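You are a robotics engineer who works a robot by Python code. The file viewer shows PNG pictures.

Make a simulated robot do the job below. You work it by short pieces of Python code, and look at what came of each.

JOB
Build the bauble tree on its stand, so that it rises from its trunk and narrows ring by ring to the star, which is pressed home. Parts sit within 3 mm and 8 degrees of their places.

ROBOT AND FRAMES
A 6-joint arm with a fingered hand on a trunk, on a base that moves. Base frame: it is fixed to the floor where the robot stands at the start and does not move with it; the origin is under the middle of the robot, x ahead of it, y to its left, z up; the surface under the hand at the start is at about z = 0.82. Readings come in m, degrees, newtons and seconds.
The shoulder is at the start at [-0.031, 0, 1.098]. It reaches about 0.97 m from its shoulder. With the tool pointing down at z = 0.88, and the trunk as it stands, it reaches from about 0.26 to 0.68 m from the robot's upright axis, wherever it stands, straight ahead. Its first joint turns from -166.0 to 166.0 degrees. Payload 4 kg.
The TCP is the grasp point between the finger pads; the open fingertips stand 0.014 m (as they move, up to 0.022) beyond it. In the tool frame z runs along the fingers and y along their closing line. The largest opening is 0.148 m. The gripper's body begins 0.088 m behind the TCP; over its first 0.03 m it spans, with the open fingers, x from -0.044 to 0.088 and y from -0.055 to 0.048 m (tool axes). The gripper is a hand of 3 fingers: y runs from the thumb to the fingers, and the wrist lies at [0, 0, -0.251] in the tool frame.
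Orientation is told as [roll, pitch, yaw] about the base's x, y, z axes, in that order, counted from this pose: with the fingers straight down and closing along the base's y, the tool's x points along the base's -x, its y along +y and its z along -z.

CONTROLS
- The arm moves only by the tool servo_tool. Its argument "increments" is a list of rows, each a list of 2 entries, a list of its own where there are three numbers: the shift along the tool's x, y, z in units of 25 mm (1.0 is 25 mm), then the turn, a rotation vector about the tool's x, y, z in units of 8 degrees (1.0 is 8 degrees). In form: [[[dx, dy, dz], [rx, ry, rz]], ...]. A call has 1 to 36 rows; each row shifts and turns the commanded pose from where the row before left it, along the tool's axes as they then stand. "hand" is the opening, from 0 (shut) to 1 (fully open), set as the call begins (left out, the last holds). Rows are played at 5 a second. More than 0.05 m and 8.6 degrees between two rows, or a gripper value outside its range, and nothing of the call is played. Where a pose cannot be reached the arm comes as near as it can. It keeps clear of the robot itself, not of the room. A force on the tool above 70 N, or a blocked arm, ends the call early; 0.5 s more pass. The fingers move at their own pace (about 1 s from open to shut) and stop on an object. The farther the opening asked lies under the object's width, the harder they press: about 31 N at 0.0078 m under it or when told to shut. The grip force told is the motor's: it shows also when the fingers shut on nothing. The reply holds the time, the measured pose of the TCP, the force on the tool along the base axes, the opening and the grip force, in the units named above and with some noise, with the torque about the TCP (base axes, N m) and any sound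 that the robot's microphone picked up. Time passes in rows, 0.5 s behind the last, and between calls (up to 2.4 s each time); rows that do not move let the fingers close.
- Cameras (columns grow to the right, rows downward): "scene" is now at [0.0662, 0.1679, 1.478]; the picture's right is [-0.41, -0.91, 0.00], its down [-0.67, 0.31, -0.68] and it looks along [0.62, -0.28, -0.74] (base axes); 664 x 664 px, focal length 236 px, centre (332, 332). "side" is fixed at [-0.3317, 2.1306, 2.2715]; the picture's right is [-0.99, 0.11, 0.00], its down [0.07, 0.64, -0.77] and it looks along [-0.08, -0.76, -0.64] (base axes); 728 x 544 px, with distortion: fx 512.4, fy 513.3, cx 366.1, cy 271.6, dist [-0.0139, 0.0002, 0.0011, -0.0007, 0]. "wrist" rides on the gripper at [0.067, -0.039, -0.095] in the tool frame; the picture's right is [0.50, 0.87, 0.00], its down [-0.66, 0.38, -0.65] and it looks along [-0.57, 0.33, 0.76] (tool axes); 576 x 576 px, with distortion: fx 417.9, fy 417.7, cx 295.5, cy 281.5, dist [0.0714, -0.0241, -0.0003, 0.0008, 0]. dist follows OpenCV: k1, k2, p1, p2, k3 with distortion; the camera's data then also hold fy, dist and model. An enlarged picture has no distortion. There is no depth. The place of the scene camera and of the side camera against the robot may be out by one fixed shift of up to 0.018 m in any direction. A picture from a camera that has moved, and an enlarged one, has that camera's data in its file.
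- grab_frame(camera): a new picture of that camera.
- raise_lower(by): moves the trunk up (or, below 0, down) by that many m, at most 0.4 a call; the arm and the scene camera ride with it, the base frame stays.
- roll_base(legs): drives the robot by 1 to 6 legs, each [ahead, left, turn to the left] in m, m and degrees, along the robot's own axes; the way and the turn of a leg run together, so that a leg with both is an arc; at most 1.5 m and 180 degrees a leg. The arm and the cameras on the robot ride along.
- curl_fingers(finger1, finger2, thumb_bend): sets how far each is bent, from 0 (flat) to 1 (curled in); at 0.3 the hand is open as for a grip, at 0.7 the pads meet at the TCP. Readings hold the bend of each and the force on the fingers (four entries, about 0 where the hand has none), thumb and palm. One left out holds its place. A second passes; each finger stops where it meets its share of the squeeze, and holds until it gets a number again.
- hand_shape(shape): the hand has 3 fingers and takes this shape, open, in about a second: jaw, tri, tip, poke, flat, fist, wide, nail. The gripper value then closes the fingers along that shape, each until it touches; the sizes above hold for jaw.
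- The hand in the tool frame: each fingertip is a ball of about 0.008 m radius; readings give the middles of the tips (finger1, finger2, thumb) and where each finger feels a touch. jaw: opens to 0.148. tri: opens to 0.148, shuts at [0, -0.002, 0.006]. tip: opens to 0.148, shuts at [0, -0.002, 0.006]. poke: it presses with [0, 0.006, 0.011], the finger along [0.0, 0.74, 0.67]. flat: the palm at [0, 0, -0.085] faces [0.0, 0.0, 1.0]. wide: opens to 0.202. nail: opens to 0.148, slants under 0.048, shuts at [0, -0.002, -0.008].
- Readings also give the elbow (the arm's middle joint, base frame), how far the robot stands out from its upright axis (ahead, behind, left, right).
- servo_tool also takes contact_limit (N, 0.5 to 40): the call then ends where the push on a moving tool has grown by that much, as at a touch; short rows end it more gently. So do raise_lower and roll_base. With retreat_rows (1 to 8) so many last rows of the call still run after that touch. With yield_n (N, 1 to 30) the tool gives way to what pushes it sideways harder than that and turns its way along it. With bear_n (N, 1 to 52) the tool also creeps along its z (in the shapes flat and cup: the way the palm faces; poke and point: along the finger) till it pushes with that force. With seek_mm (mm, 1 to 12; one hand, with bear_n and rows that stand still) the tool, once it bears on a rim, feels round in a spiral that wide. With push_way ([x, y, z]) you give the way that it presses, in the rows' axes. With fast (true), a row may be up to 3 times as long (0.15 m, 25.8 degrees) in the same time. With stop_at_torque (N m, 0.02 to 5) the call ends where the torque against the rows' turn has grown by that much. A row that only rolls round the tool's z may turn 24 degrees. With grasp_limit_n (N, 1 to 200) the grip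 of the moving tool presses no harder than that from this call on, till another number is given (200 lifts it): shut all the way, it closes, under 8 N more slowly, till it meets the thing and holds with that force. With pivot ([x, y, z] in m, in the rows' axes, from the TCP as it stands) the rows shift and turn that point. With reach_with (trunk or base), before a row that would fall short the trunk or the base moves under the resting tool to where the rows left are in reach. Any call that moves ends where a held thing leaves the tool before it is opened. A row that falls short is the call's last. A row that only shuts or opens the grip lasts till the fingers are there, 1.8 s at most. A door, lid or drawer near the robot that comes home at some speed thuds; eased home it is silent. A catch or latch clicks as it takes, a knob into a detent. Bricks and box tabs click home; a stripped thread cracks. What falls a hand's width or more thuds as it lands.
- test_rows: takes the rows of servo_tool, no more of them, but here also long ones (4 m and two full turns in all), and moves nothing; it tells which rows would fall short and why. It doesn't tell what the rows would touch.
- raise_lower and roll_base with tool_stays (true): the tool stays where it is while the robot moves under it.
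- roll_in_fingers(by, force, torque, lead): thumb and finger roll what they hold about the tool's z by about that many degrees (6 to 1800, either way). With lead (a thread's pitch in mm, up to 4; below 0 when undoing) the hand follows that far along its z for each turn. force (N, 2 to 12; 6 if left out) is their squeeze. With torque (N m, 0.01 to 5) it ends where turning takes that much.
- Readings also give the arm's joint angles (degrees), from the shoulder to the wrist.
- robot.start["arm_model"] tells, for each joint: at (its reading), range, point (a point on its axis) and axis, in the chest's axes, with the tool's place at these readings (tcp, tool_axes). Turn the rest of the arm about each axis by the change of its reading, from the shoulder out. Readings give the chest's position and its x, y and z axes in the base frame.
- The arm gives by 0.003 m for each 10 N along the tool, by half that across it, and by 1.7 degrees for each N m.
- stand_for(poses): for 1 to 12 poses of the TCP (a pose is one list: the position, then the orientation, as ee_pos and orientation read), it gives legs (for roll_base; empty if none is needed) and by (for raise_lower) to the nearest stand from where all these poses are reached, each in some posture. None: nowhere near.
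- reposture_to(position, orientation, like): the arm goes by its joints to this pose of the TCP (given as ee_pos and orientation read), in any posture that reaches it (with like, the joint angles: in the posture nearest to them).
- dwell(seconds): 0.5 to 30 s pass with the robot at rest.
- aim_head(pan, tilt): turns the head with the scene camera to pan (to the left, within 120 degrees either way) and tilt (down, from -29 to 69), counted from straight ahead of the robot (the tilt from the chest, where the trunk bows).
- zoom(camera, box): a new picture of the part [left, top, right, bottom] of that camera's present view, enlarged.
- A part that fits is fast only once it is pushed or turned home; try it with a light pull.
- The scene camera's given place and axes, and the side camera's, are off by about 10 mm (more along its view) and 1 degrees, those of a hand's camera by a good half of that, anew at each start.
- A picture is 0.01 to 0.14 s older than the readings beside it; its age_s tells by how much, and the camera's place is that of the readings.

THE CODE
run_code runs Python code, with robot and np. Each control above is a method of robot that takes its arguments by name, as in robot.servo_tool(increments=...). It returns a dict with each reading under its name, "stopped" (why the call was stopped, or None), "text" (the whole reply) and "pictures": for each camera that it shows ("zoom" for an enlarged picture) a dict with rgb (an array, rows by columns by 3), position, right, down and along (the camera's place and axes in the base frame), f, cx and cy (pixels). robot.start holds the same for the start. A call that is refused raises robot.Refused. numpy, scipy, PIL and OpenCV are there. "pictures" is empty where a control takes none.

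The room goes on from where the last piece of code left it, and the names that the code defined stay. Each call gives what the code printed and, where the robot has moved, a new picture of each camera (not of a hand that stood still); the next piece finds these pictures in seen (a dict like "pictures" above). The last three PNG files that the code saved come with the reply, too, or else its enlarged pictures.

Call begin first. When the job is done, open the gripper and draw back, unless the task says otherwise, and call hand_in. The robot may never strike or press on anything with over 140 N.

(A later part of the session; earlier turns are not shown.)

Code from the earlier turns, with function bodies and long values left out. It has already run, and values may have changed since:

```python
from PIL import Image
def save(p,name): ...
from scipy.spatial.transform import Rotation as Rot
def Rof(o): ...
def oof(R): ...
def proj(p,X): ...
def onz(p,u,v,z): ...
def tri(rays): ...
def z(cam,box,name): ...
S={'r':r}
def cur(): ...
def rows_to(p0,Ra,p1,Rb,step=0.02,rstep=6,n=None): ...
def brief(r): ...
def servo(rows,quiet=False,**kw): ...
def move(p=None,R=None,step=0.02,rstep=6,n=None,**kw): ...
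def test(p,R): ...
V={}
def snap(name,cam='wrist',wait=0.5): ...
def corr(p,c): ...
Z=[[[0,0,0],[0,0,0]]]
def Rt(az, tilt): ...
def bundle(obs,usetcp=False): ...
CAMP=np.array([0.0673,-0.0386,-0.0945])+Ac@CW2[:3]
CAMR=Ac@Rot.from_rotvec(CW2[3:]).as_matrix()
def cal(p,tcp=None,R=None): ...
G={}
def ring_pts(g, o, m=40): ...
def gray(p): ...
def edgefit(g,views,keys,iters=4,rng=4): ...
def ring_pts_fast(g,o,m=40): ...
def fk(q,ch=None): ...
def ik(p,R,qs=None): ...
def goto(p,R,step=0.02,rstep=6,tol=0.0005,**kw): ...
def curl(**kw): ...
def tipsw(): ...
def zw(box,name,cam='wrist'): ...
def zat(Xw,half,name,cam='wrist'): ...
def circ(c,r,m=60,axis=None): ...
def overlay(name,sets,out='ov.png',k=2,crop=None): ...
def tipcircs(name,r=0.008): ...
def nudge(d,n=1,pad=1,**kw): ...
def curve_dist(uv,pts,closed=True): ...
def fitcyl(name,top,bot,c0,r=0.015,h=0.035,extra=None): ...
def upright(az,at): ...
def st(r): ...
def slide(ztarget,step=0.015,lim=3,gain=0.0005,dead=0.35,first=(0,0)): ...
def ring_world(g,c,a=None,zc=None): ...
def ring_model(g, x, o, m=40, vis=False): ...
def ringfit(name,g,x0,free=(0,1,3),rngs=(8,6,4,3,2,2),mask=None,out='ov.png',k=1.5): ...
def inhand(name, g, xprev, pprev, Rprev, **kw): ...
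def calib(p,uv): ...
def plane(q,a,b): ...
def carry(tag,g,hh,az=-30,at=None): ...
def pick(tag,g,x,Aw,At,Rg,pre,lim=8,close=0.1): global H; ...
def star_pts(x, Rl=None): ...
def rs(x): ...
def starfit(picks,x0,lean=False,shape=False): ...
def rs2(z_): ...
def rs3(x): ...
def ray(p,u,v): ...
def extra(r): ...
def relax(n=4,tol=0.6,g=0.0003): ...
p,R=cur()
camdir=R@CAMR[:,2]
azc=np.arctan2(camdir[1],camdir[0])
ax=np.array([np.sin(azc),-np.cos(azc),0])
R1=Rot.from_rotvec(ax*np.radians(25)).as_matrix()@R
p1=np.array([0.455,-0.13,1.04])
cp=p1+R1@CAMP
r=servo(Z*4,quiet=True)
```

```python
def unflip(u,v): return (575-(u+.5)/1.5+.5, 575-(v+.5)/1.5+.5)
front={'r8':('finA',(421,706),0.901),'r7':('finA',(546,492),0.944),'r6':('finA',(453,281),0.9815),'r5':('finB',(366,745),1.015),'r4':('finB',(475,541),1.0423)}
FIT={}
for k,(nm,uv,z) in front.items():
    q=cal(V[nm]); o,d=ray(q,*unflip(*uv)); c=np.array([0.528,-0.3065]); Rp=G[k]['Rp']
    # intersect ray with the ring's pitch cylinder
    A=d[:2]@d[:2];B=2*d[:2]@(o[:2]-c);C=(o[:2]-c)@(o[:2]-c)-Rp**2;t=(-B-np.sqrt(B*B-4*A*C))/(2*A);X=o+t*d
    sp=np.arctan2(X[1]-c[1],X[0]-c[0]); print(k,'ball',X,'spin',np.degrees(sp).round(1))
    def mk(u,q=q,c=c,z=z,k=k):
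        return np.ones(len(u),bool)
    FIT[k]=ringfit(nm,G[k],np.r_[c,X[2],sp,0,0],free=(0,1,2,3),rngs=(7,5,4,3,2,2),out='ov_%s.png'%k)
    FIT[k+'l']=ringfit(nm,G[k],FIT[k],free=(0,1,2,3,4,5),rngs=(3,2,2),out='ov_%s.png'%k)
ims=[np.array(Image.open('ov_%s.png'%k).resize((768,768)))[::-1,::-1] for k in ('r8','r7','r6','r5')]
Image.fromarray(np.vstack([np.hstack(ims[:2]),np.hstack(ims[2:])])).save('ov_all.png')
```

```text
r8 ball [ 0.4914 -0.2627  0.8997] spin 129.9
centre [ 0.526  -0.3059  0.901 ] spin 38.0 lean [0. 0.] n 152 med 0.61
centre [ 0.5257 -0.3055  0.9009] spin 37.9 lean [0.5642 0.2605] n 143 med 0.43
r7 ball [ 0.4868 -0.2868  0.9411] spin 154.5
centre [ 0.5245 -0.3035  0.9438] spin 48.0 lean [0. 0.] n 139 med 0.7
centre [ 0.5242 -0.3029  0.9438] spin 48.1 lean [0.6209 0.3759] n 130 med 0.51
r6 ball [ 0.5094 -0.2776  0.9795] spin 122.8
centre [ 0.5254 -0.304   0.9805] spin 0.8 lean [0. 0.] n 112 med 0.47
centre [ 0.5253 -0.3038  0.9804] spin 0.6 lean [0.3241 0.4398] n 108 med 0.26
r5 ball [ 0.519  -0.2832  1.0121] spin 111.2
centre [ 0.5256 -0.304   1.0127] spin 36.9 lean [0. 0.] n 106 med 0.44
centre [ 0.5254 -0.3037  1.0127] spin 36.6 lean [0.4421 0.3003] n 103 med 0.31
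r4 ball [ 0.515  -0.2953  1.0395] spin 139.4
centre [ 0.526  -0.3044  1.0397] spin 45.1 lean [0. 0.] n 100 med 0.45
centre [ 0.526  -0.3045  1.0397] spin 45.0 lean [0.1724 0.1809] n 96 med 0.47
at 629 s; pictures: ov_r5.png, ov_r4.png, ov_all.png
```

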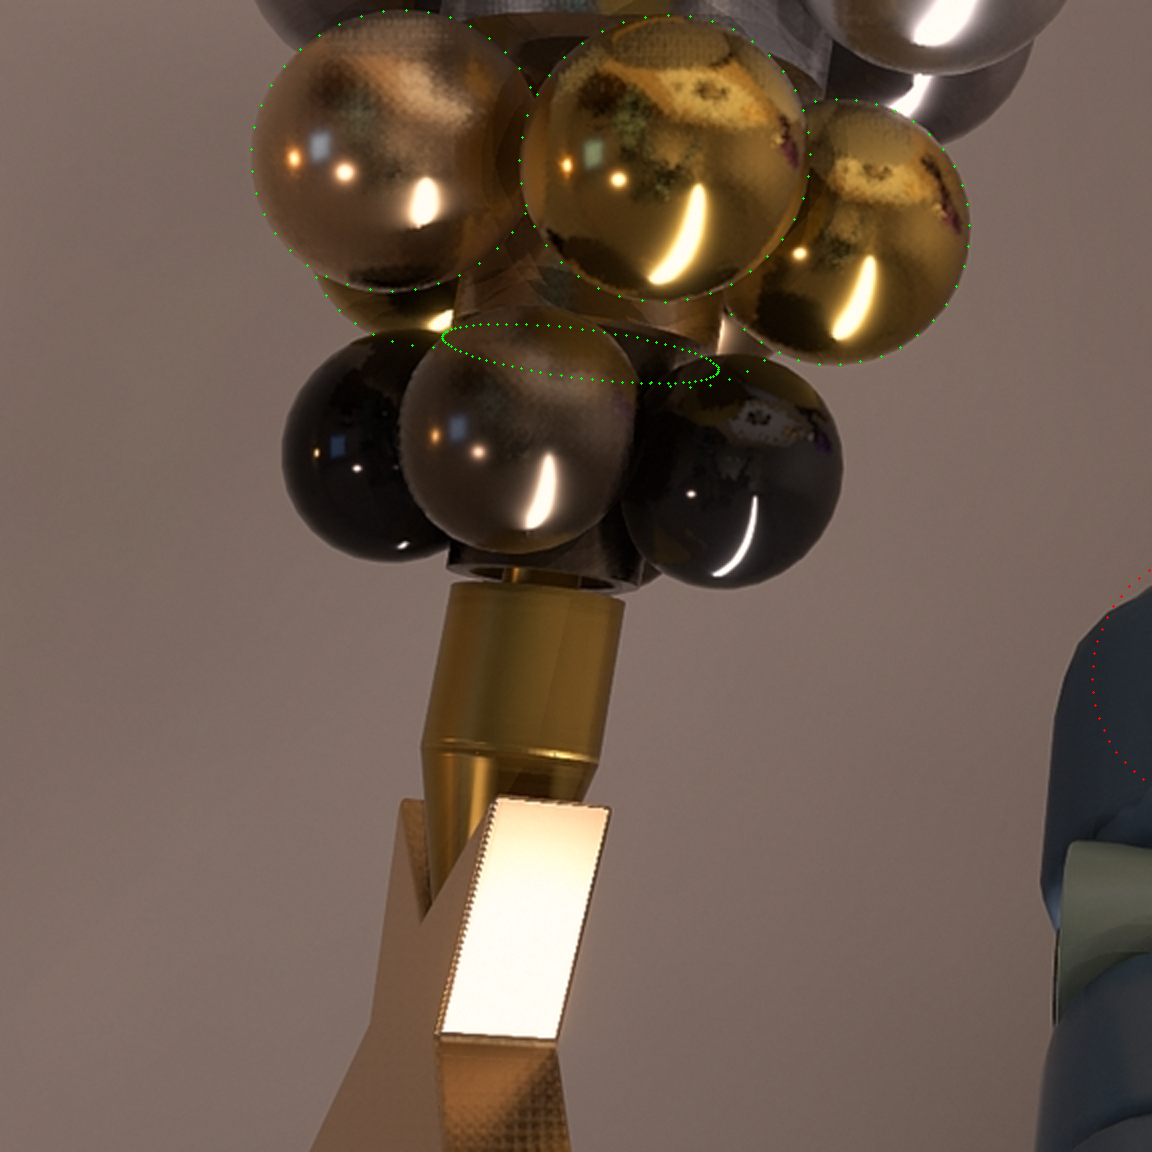

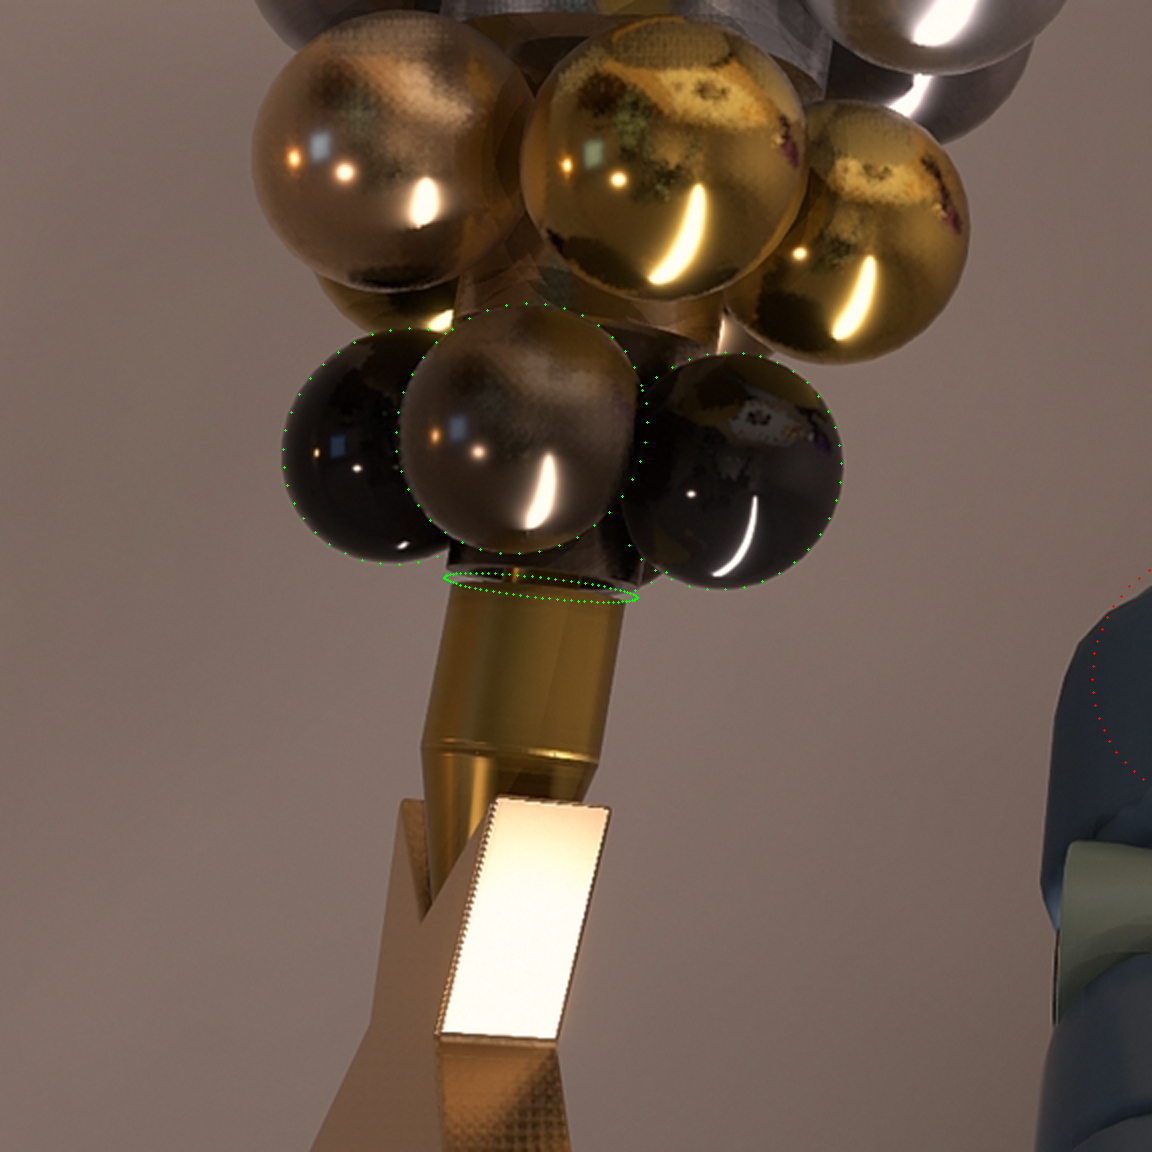

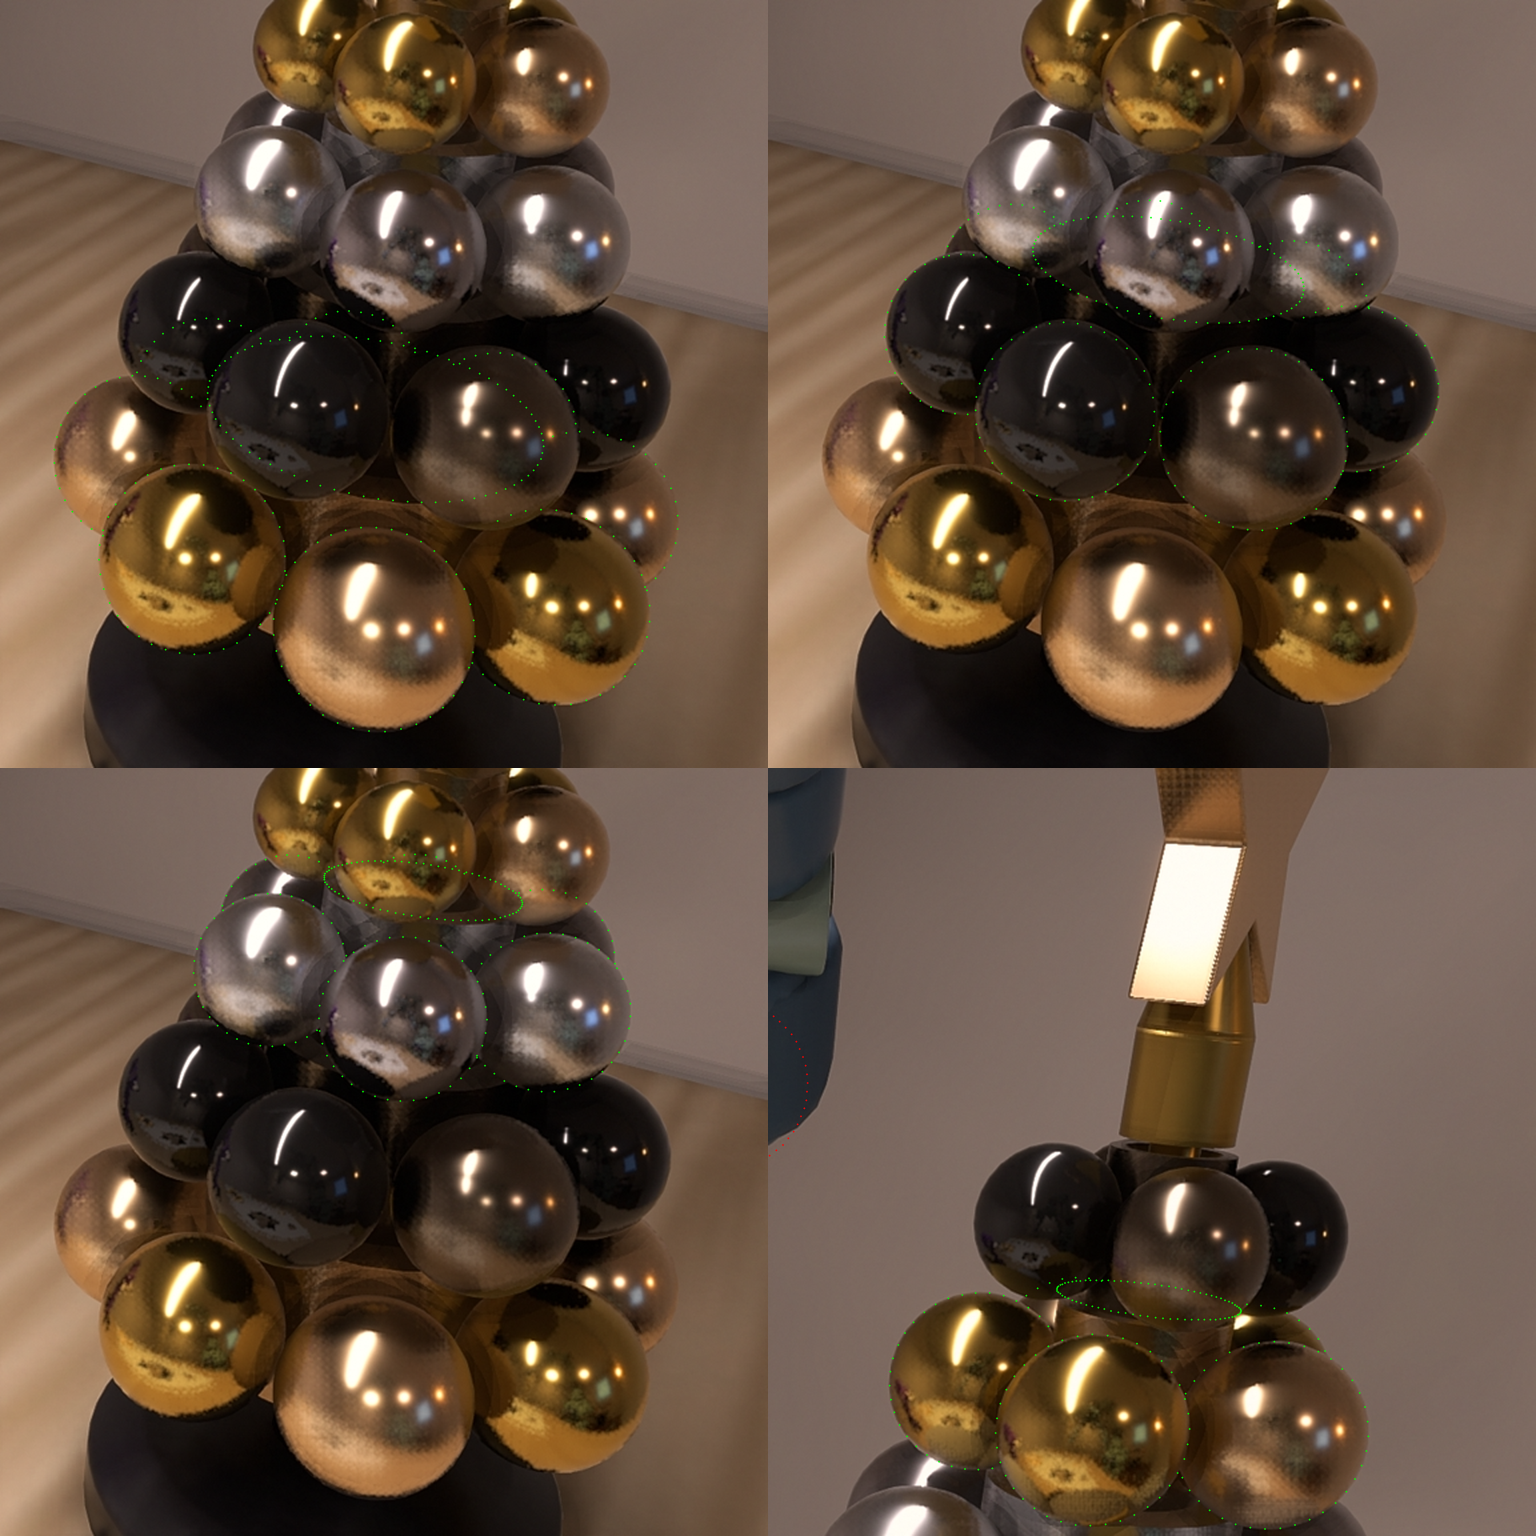

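```python
p,R=cur()
R2=Rot.from_euler('z',72,degrees=True).as_matrix()@R
ax0=np.array([0.528,-0.3065,0]); 
p2=ax0+Rot.from_euler('z',72,degrees=True).as_matrix()@(p-ax0); print(p2)
Rm=Rot.from_euler('z',36,degrees=True).as_matrix()@R
pm=ax0+Rot.from_euler('z',36,degrees=True).as_matrix()@(p-ax0); print(pm)
print(test(pm,Rm)); print(test(p2,R2))
print('wrist',p2+R2@np.array([0,0,-0.251]),'cam',p2+R2@CAMP)
```

```text
[ 0.3383 -0.3228  1.0373]
[ 0.365  -0.2082  1.0373]
every row is in reach
fingertips at the last pose, as now bent (base frame): [[0.342, -0.134, 1.011], [0.441, -0.219, 1.067], [0.318, -0.274, 1.021]]
every row is in reach
fingertips at the last pose, as now bent (base frame): [[0.276, -0.276, 1.012], [0.406, -0.287, 1.068], [0.338, -0.403, 1.021]]
wrist [ 0.2373 -0.3565  1.2646] cam [ 0.2315 -0.3691  1.085 ]
at 629 s; pictures: scene, wrist, side
```

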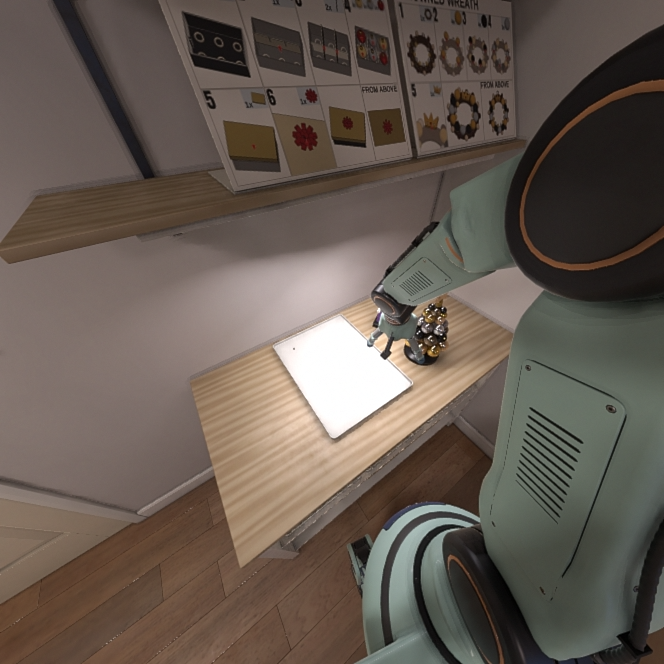

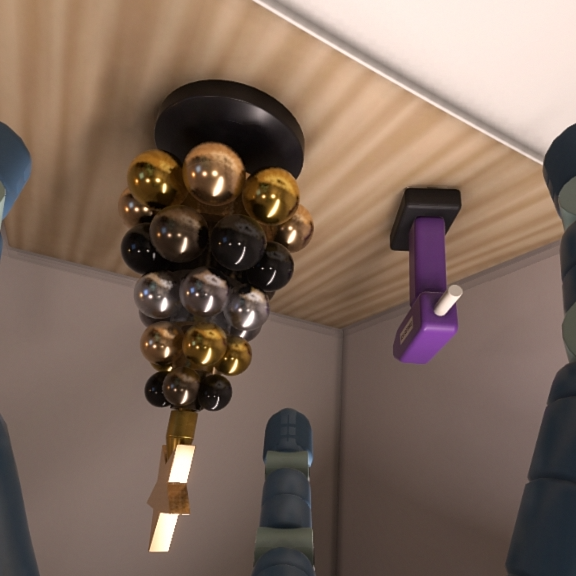

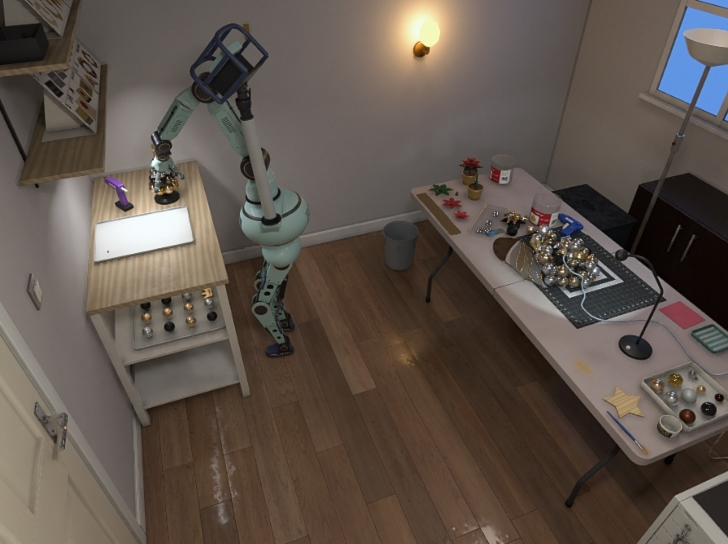

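```python
r=move(pm,Rm,step=0.012,rstep=4,contact_limit=5)
if not r['stopped']:
    r=move(p2,R2,step=0.012,rstep=4,contact_limit=5)
r=servo(Z*4,quiet=True); print(r['elbow'])
zw([90,130,330,370],'finD'); zw([100,320,280,500],'finE'); zw([150,380,220,450],'finF')
for n in ('finD','finE','finF'):
    Image.fromarray(V[n]['rgb'].astype(np.uint8)[::-1,::-1]).resize((864,864),Image.BICUBIC).save(n+'_up.png')
```

```text
t 634.1 pos [0.3662, -0.2088, 1.0389] ori [9.0, -23.3, -40.6] F [-0.9, 1.0, -1.3] T [0.02, 0.01, -0.02] open 0.1476 gf 0.1 stop None
   >> joints allow a turn about the tool's z of: [290.0, -50.0]
t 639.0 pos [0.3399, -0.3133, 1.0376] ori [10.0, -23.1, -7.7] F [0.6, -0.5, 0.4] T [-0.01, -0.02, -0.02] open 0.1476 gf 0.1 stop None
   >> out of reach, approached as far as the arm can: row 10 (row 10: joint 6 at its end (1 is at the shoulder); short by 0.009 m and 3.0 degrees)
   >> joints allow a turn about the tool's z of: [340.0, 0.0]
[0.102, -0.1266, 1.4986]
at 640 s; pictures: scene, wrist, side, finD_up.png, finE_up.png, finF_up.png
```

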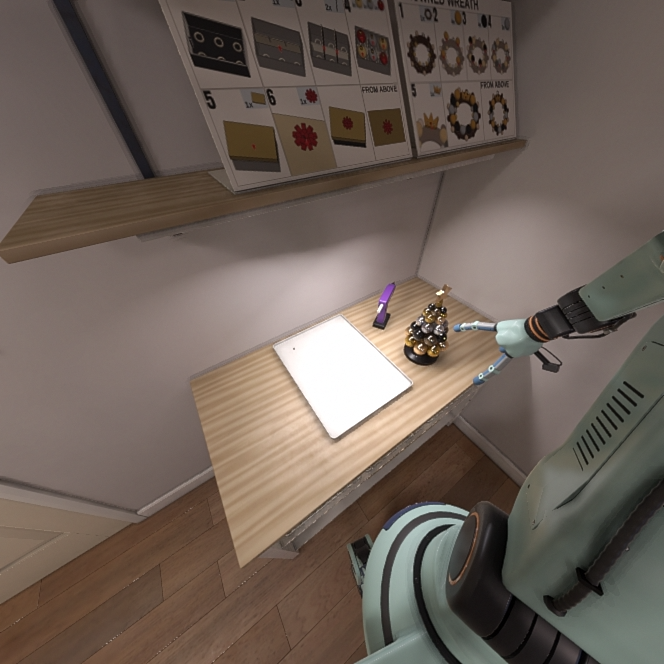

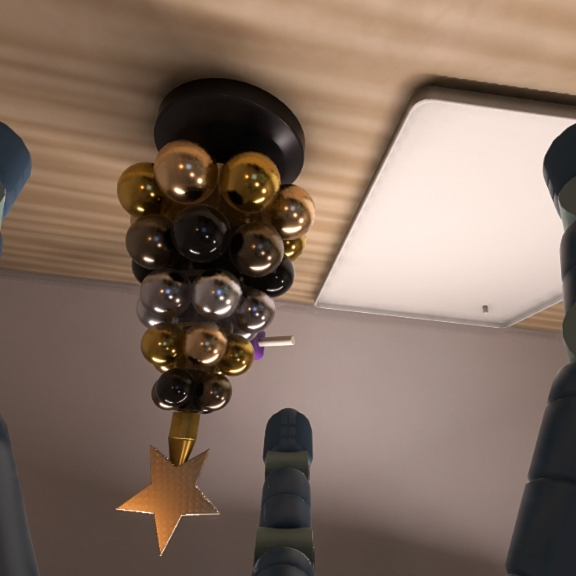

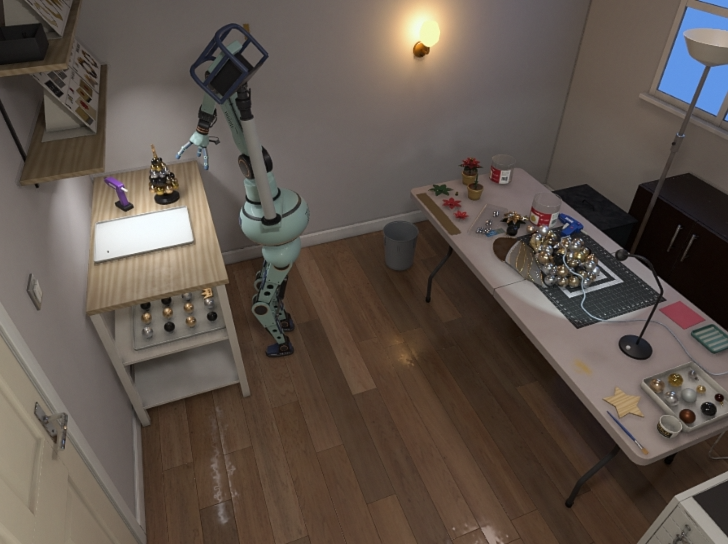

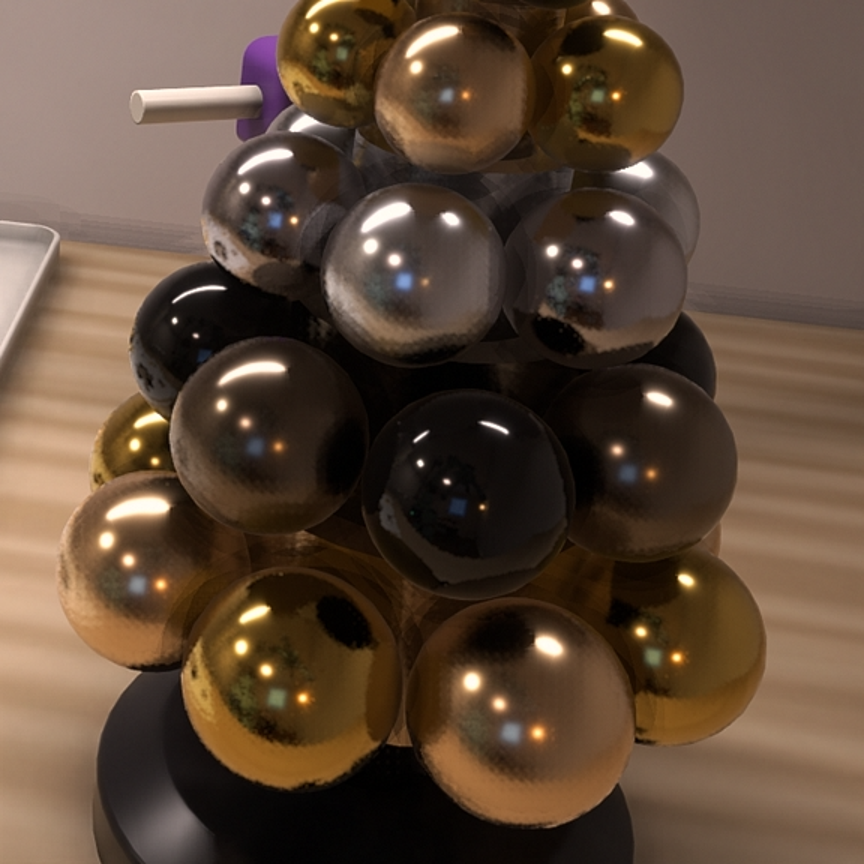

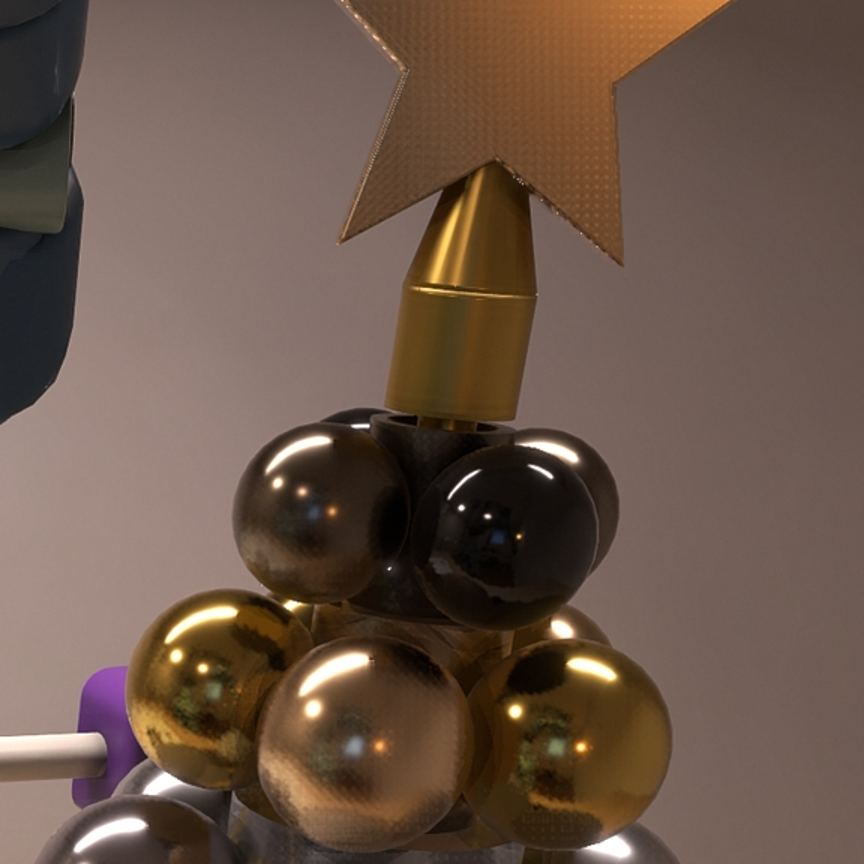

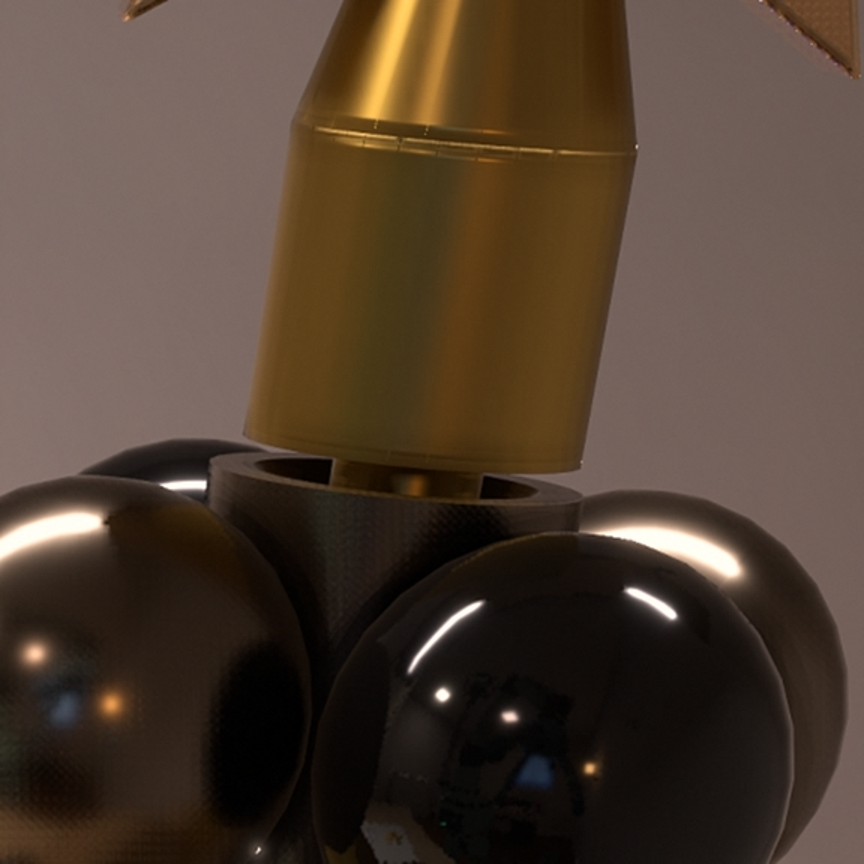

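```python
FIT2={}
front2={'r8':('finD',(521,713)),'r7':('finD',(468,494)),'r6':('finD',(414,275)),'r5':('finE',(366,744)),'r4':('finE',(505,537))}
for k,(nm,uv) in front2.items():
    q=cal(V[nm]); o,d=ray(q,*unflip(*uv)); c=np.array([0.526,-0.3055]); Rp=G[k]['Rp']
    A=d[:2]@d[:2];B=2*d[:2]@(o[:2]-c);C=(o[:2]-c)@(o[:2]-c)-Rp**2;t=(-B-np.sqrt(B*B-4*A*C))/(2*A);X=o+t*d
    sp=np.arctan2(X[1]-c[1],X[0]-c[0]); print(k)
    x_=ringfit(nm,G[k],np.r_[c,X[2],sp,0,0],free=(0,1,2,3),rngs=(10,7,5,4,3,2,2),out='ov.png')
    FIT2[k]=ringfit(nm,G[k],x_,free=(0,1,2,3,4,5),rngs=(3,2,2),out='ov.png')
o1=cal(V['finA'])['position'];o2=cal(V['finD'])['position']
C2={}
for k in front2:
    a=FIT[k+'l'][:2]-o1[:2];b=FIT2[k][:2]-o2[:2]
    t=np.linalg.solve(np.c_[a,-b],o2[:2]-o1[:2]);C2[k]=o1[:2]+t[0]*a
m=np.mean(list(C2.values()),0);print('mean axis',m)
for k in C2: print(k,np.round((C2[k]-m)*1000,2),'mm')
```

```text
r8
centre [ 0.5251 -0.3068  0.9024] spin 38.1 lean [0. 0.] n 141 med 0.48
centre [ 0.5252 -0.3069  0.9017] spin 37.9 lean [-0.2252  0.789 ] n 140 med 0.37
r7
centre [ 0.5231 -0.3074  0.9446] spin 47.8 lean [0. 0.] n 143 med 0.68
centre [ 0.5228 -0.3074  0.9446] spin 47.7 lean [-0.3154  0.4238] n 134 med 0.64
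r6
centre [ 0.5243 -0.3066  0.9814] spin 0.7 lean [0. 0.] n 112 med 0.49
centre [ 0.5238 -0.3066  0.9814] spin 0.8 lean [-0.249   0.4438] n 112 med 0.34
r5
centre [ 0.5245 -0.3068  1.0135] spin 37.0 lean [0. 0.] n 108 med 0.49
centre [ 0.5243 -0.3069  1.0135] spin 36.8 lean [-0.2602  0.313 ] n 110 med 0.36
r4
centre [ 0.526  -0.3062  1.0404] spin 44.2 lean [0. 0.] n 105 med 0.48
centre [ 0.5259 -0.3062  1.0404] spin 44.2 lean [-0.1013  0.45  ] n 102 med 0.47
mean axis [ 0.5267 -0.3064]
r8 [-0.3 -0.3] mm
r7 [-0.21 -0.38] mm
r6 [-0.07  0.31] mm
r5 [ 0.33 -0.02] mm
r4 [0.24 0.38] mm
at 640 s; pictures: ov.png
```

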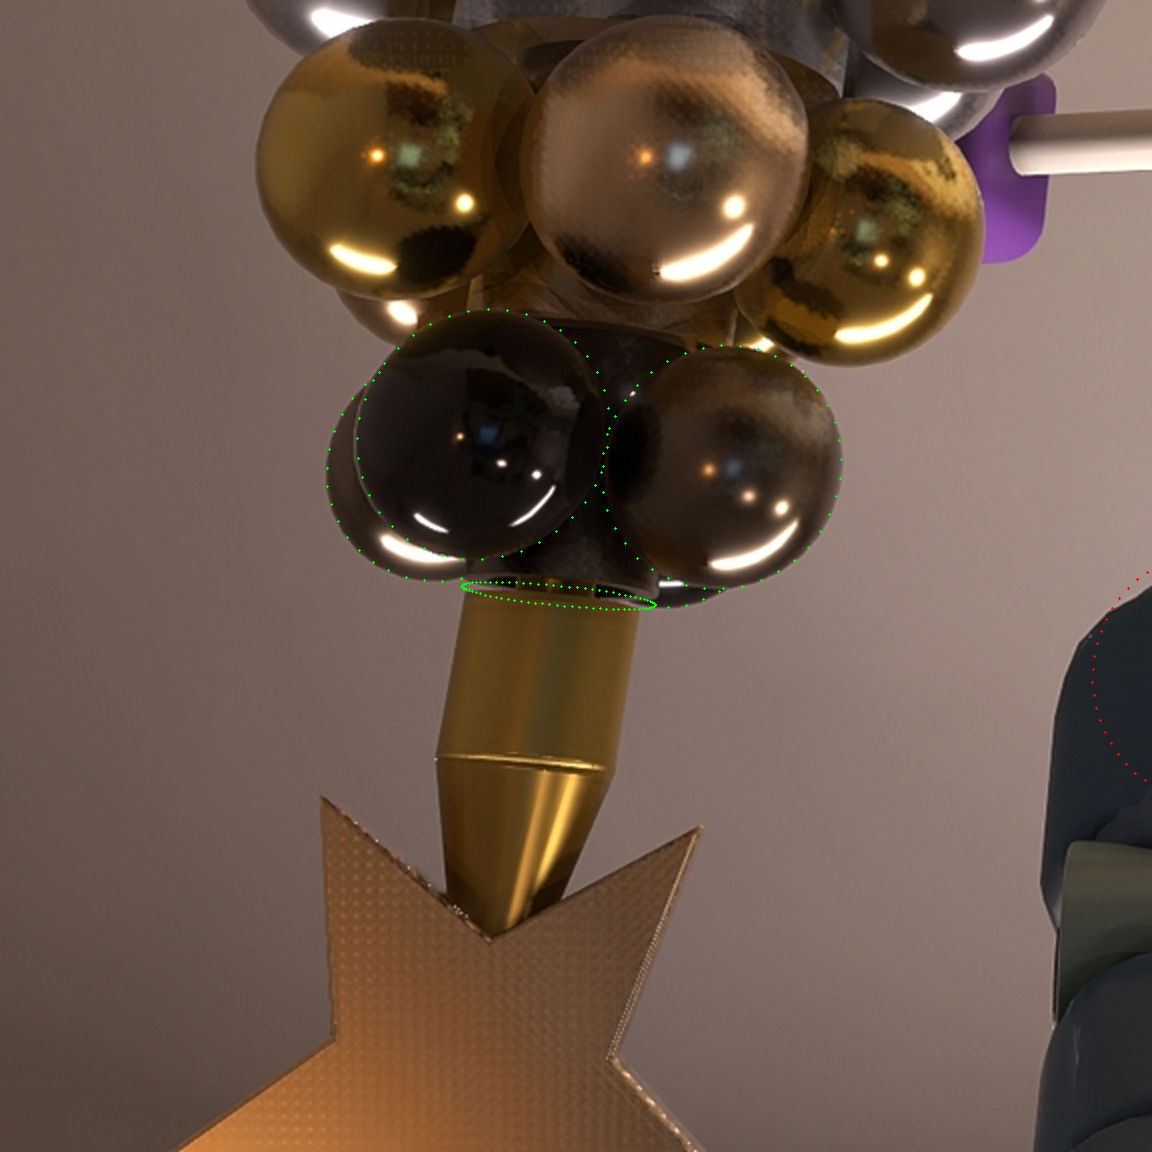

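```python
r=move(pm+np.array([-0.005,0.005,0.02]),Rm,step=0.012,rstep=4,contact_limit=5)
if not r['stopped']:
    r=move([0.40,0.0,1.08],Rof([0,0,-60]),step=0.015,rstep=4,contact_limit=5,hand=1.0)
r=robot.dwell(seconds=3); S['r']=r; brief(r)
zat([0.55,-0.27,1.0],65,'last_scene','scene')
zat([0.55,-0.15,0.95],90,'last_side','side')
```

```text
t 644.9 pos [0.3611, -0.2031, 1.0566] ori [9.3, -23.3, -40.7] F [-0.1, 0.2, -0.3] T [0.02, 0.04, -0.04] open 0.1476 gf 0.0 stop None
   >> joints allow a turn about the tool's z of: [280.0, -60.0]
t 653.7 pos [0.3989, 0.0009, 1.083] ori [0.1, -0.1, -59.9] F [-0.3, 0.2, -0.5] T [-0.02, 0.03, 0.0] open 0.1476 gf 0.0 stop None
   >> joints allow a turn about the tool's z of: [200.0, -140.0]
t 656.7 pos [0.3991, 0.0007, 1.0829] ori [0.2, -0.1, -59.9] F [0.2, 0.2, 0.2] T [-0.02, -0.03, -0.01] open 0.1476 gf 0.1 stop None
   >> mean force: [0.01, 0.03, -0.01]
at 657 s; pictures: scene, wrist, side, last_scene.png, last_side.png
```

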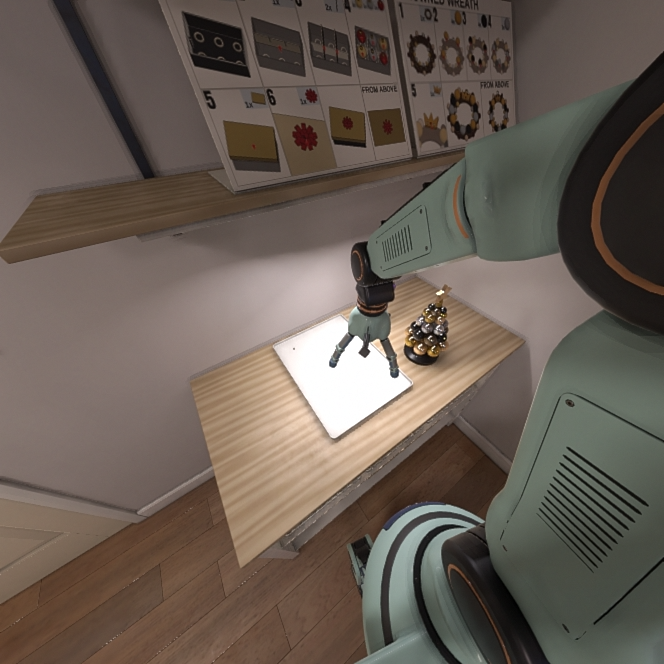

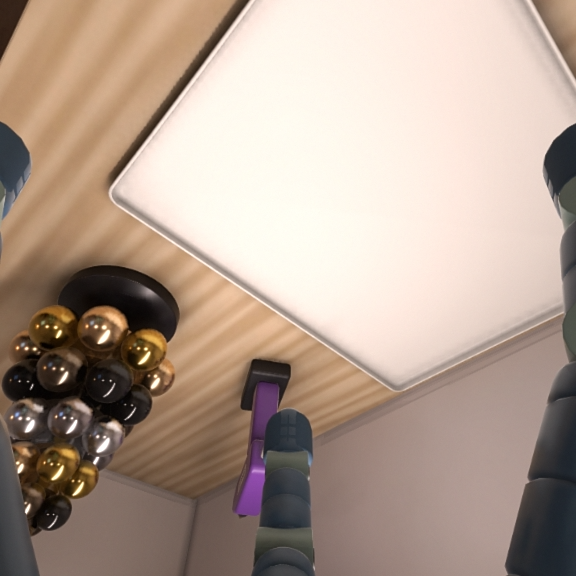

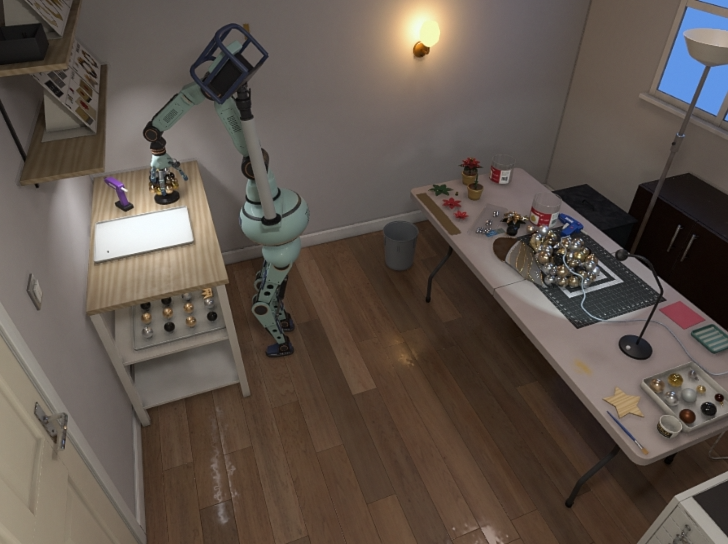

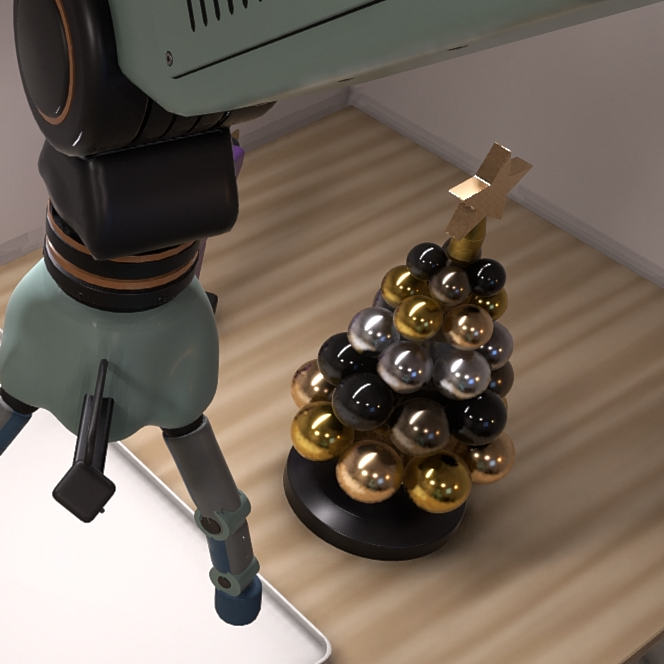

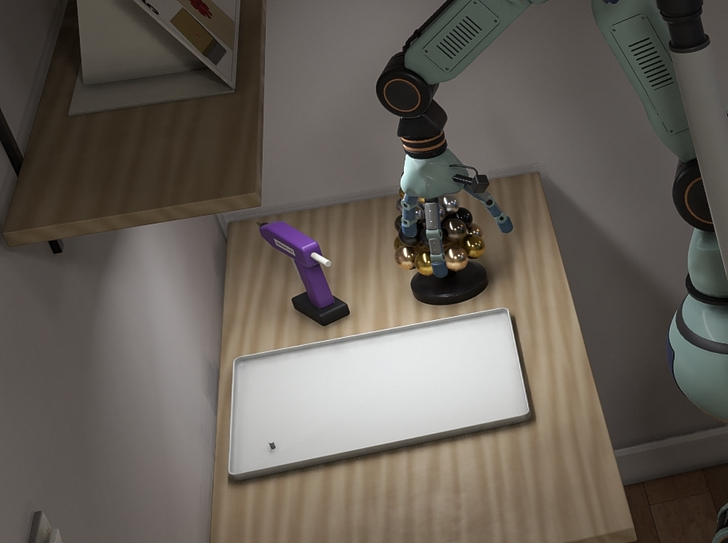

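Request:
hand_in()

```text
Handed in.
```

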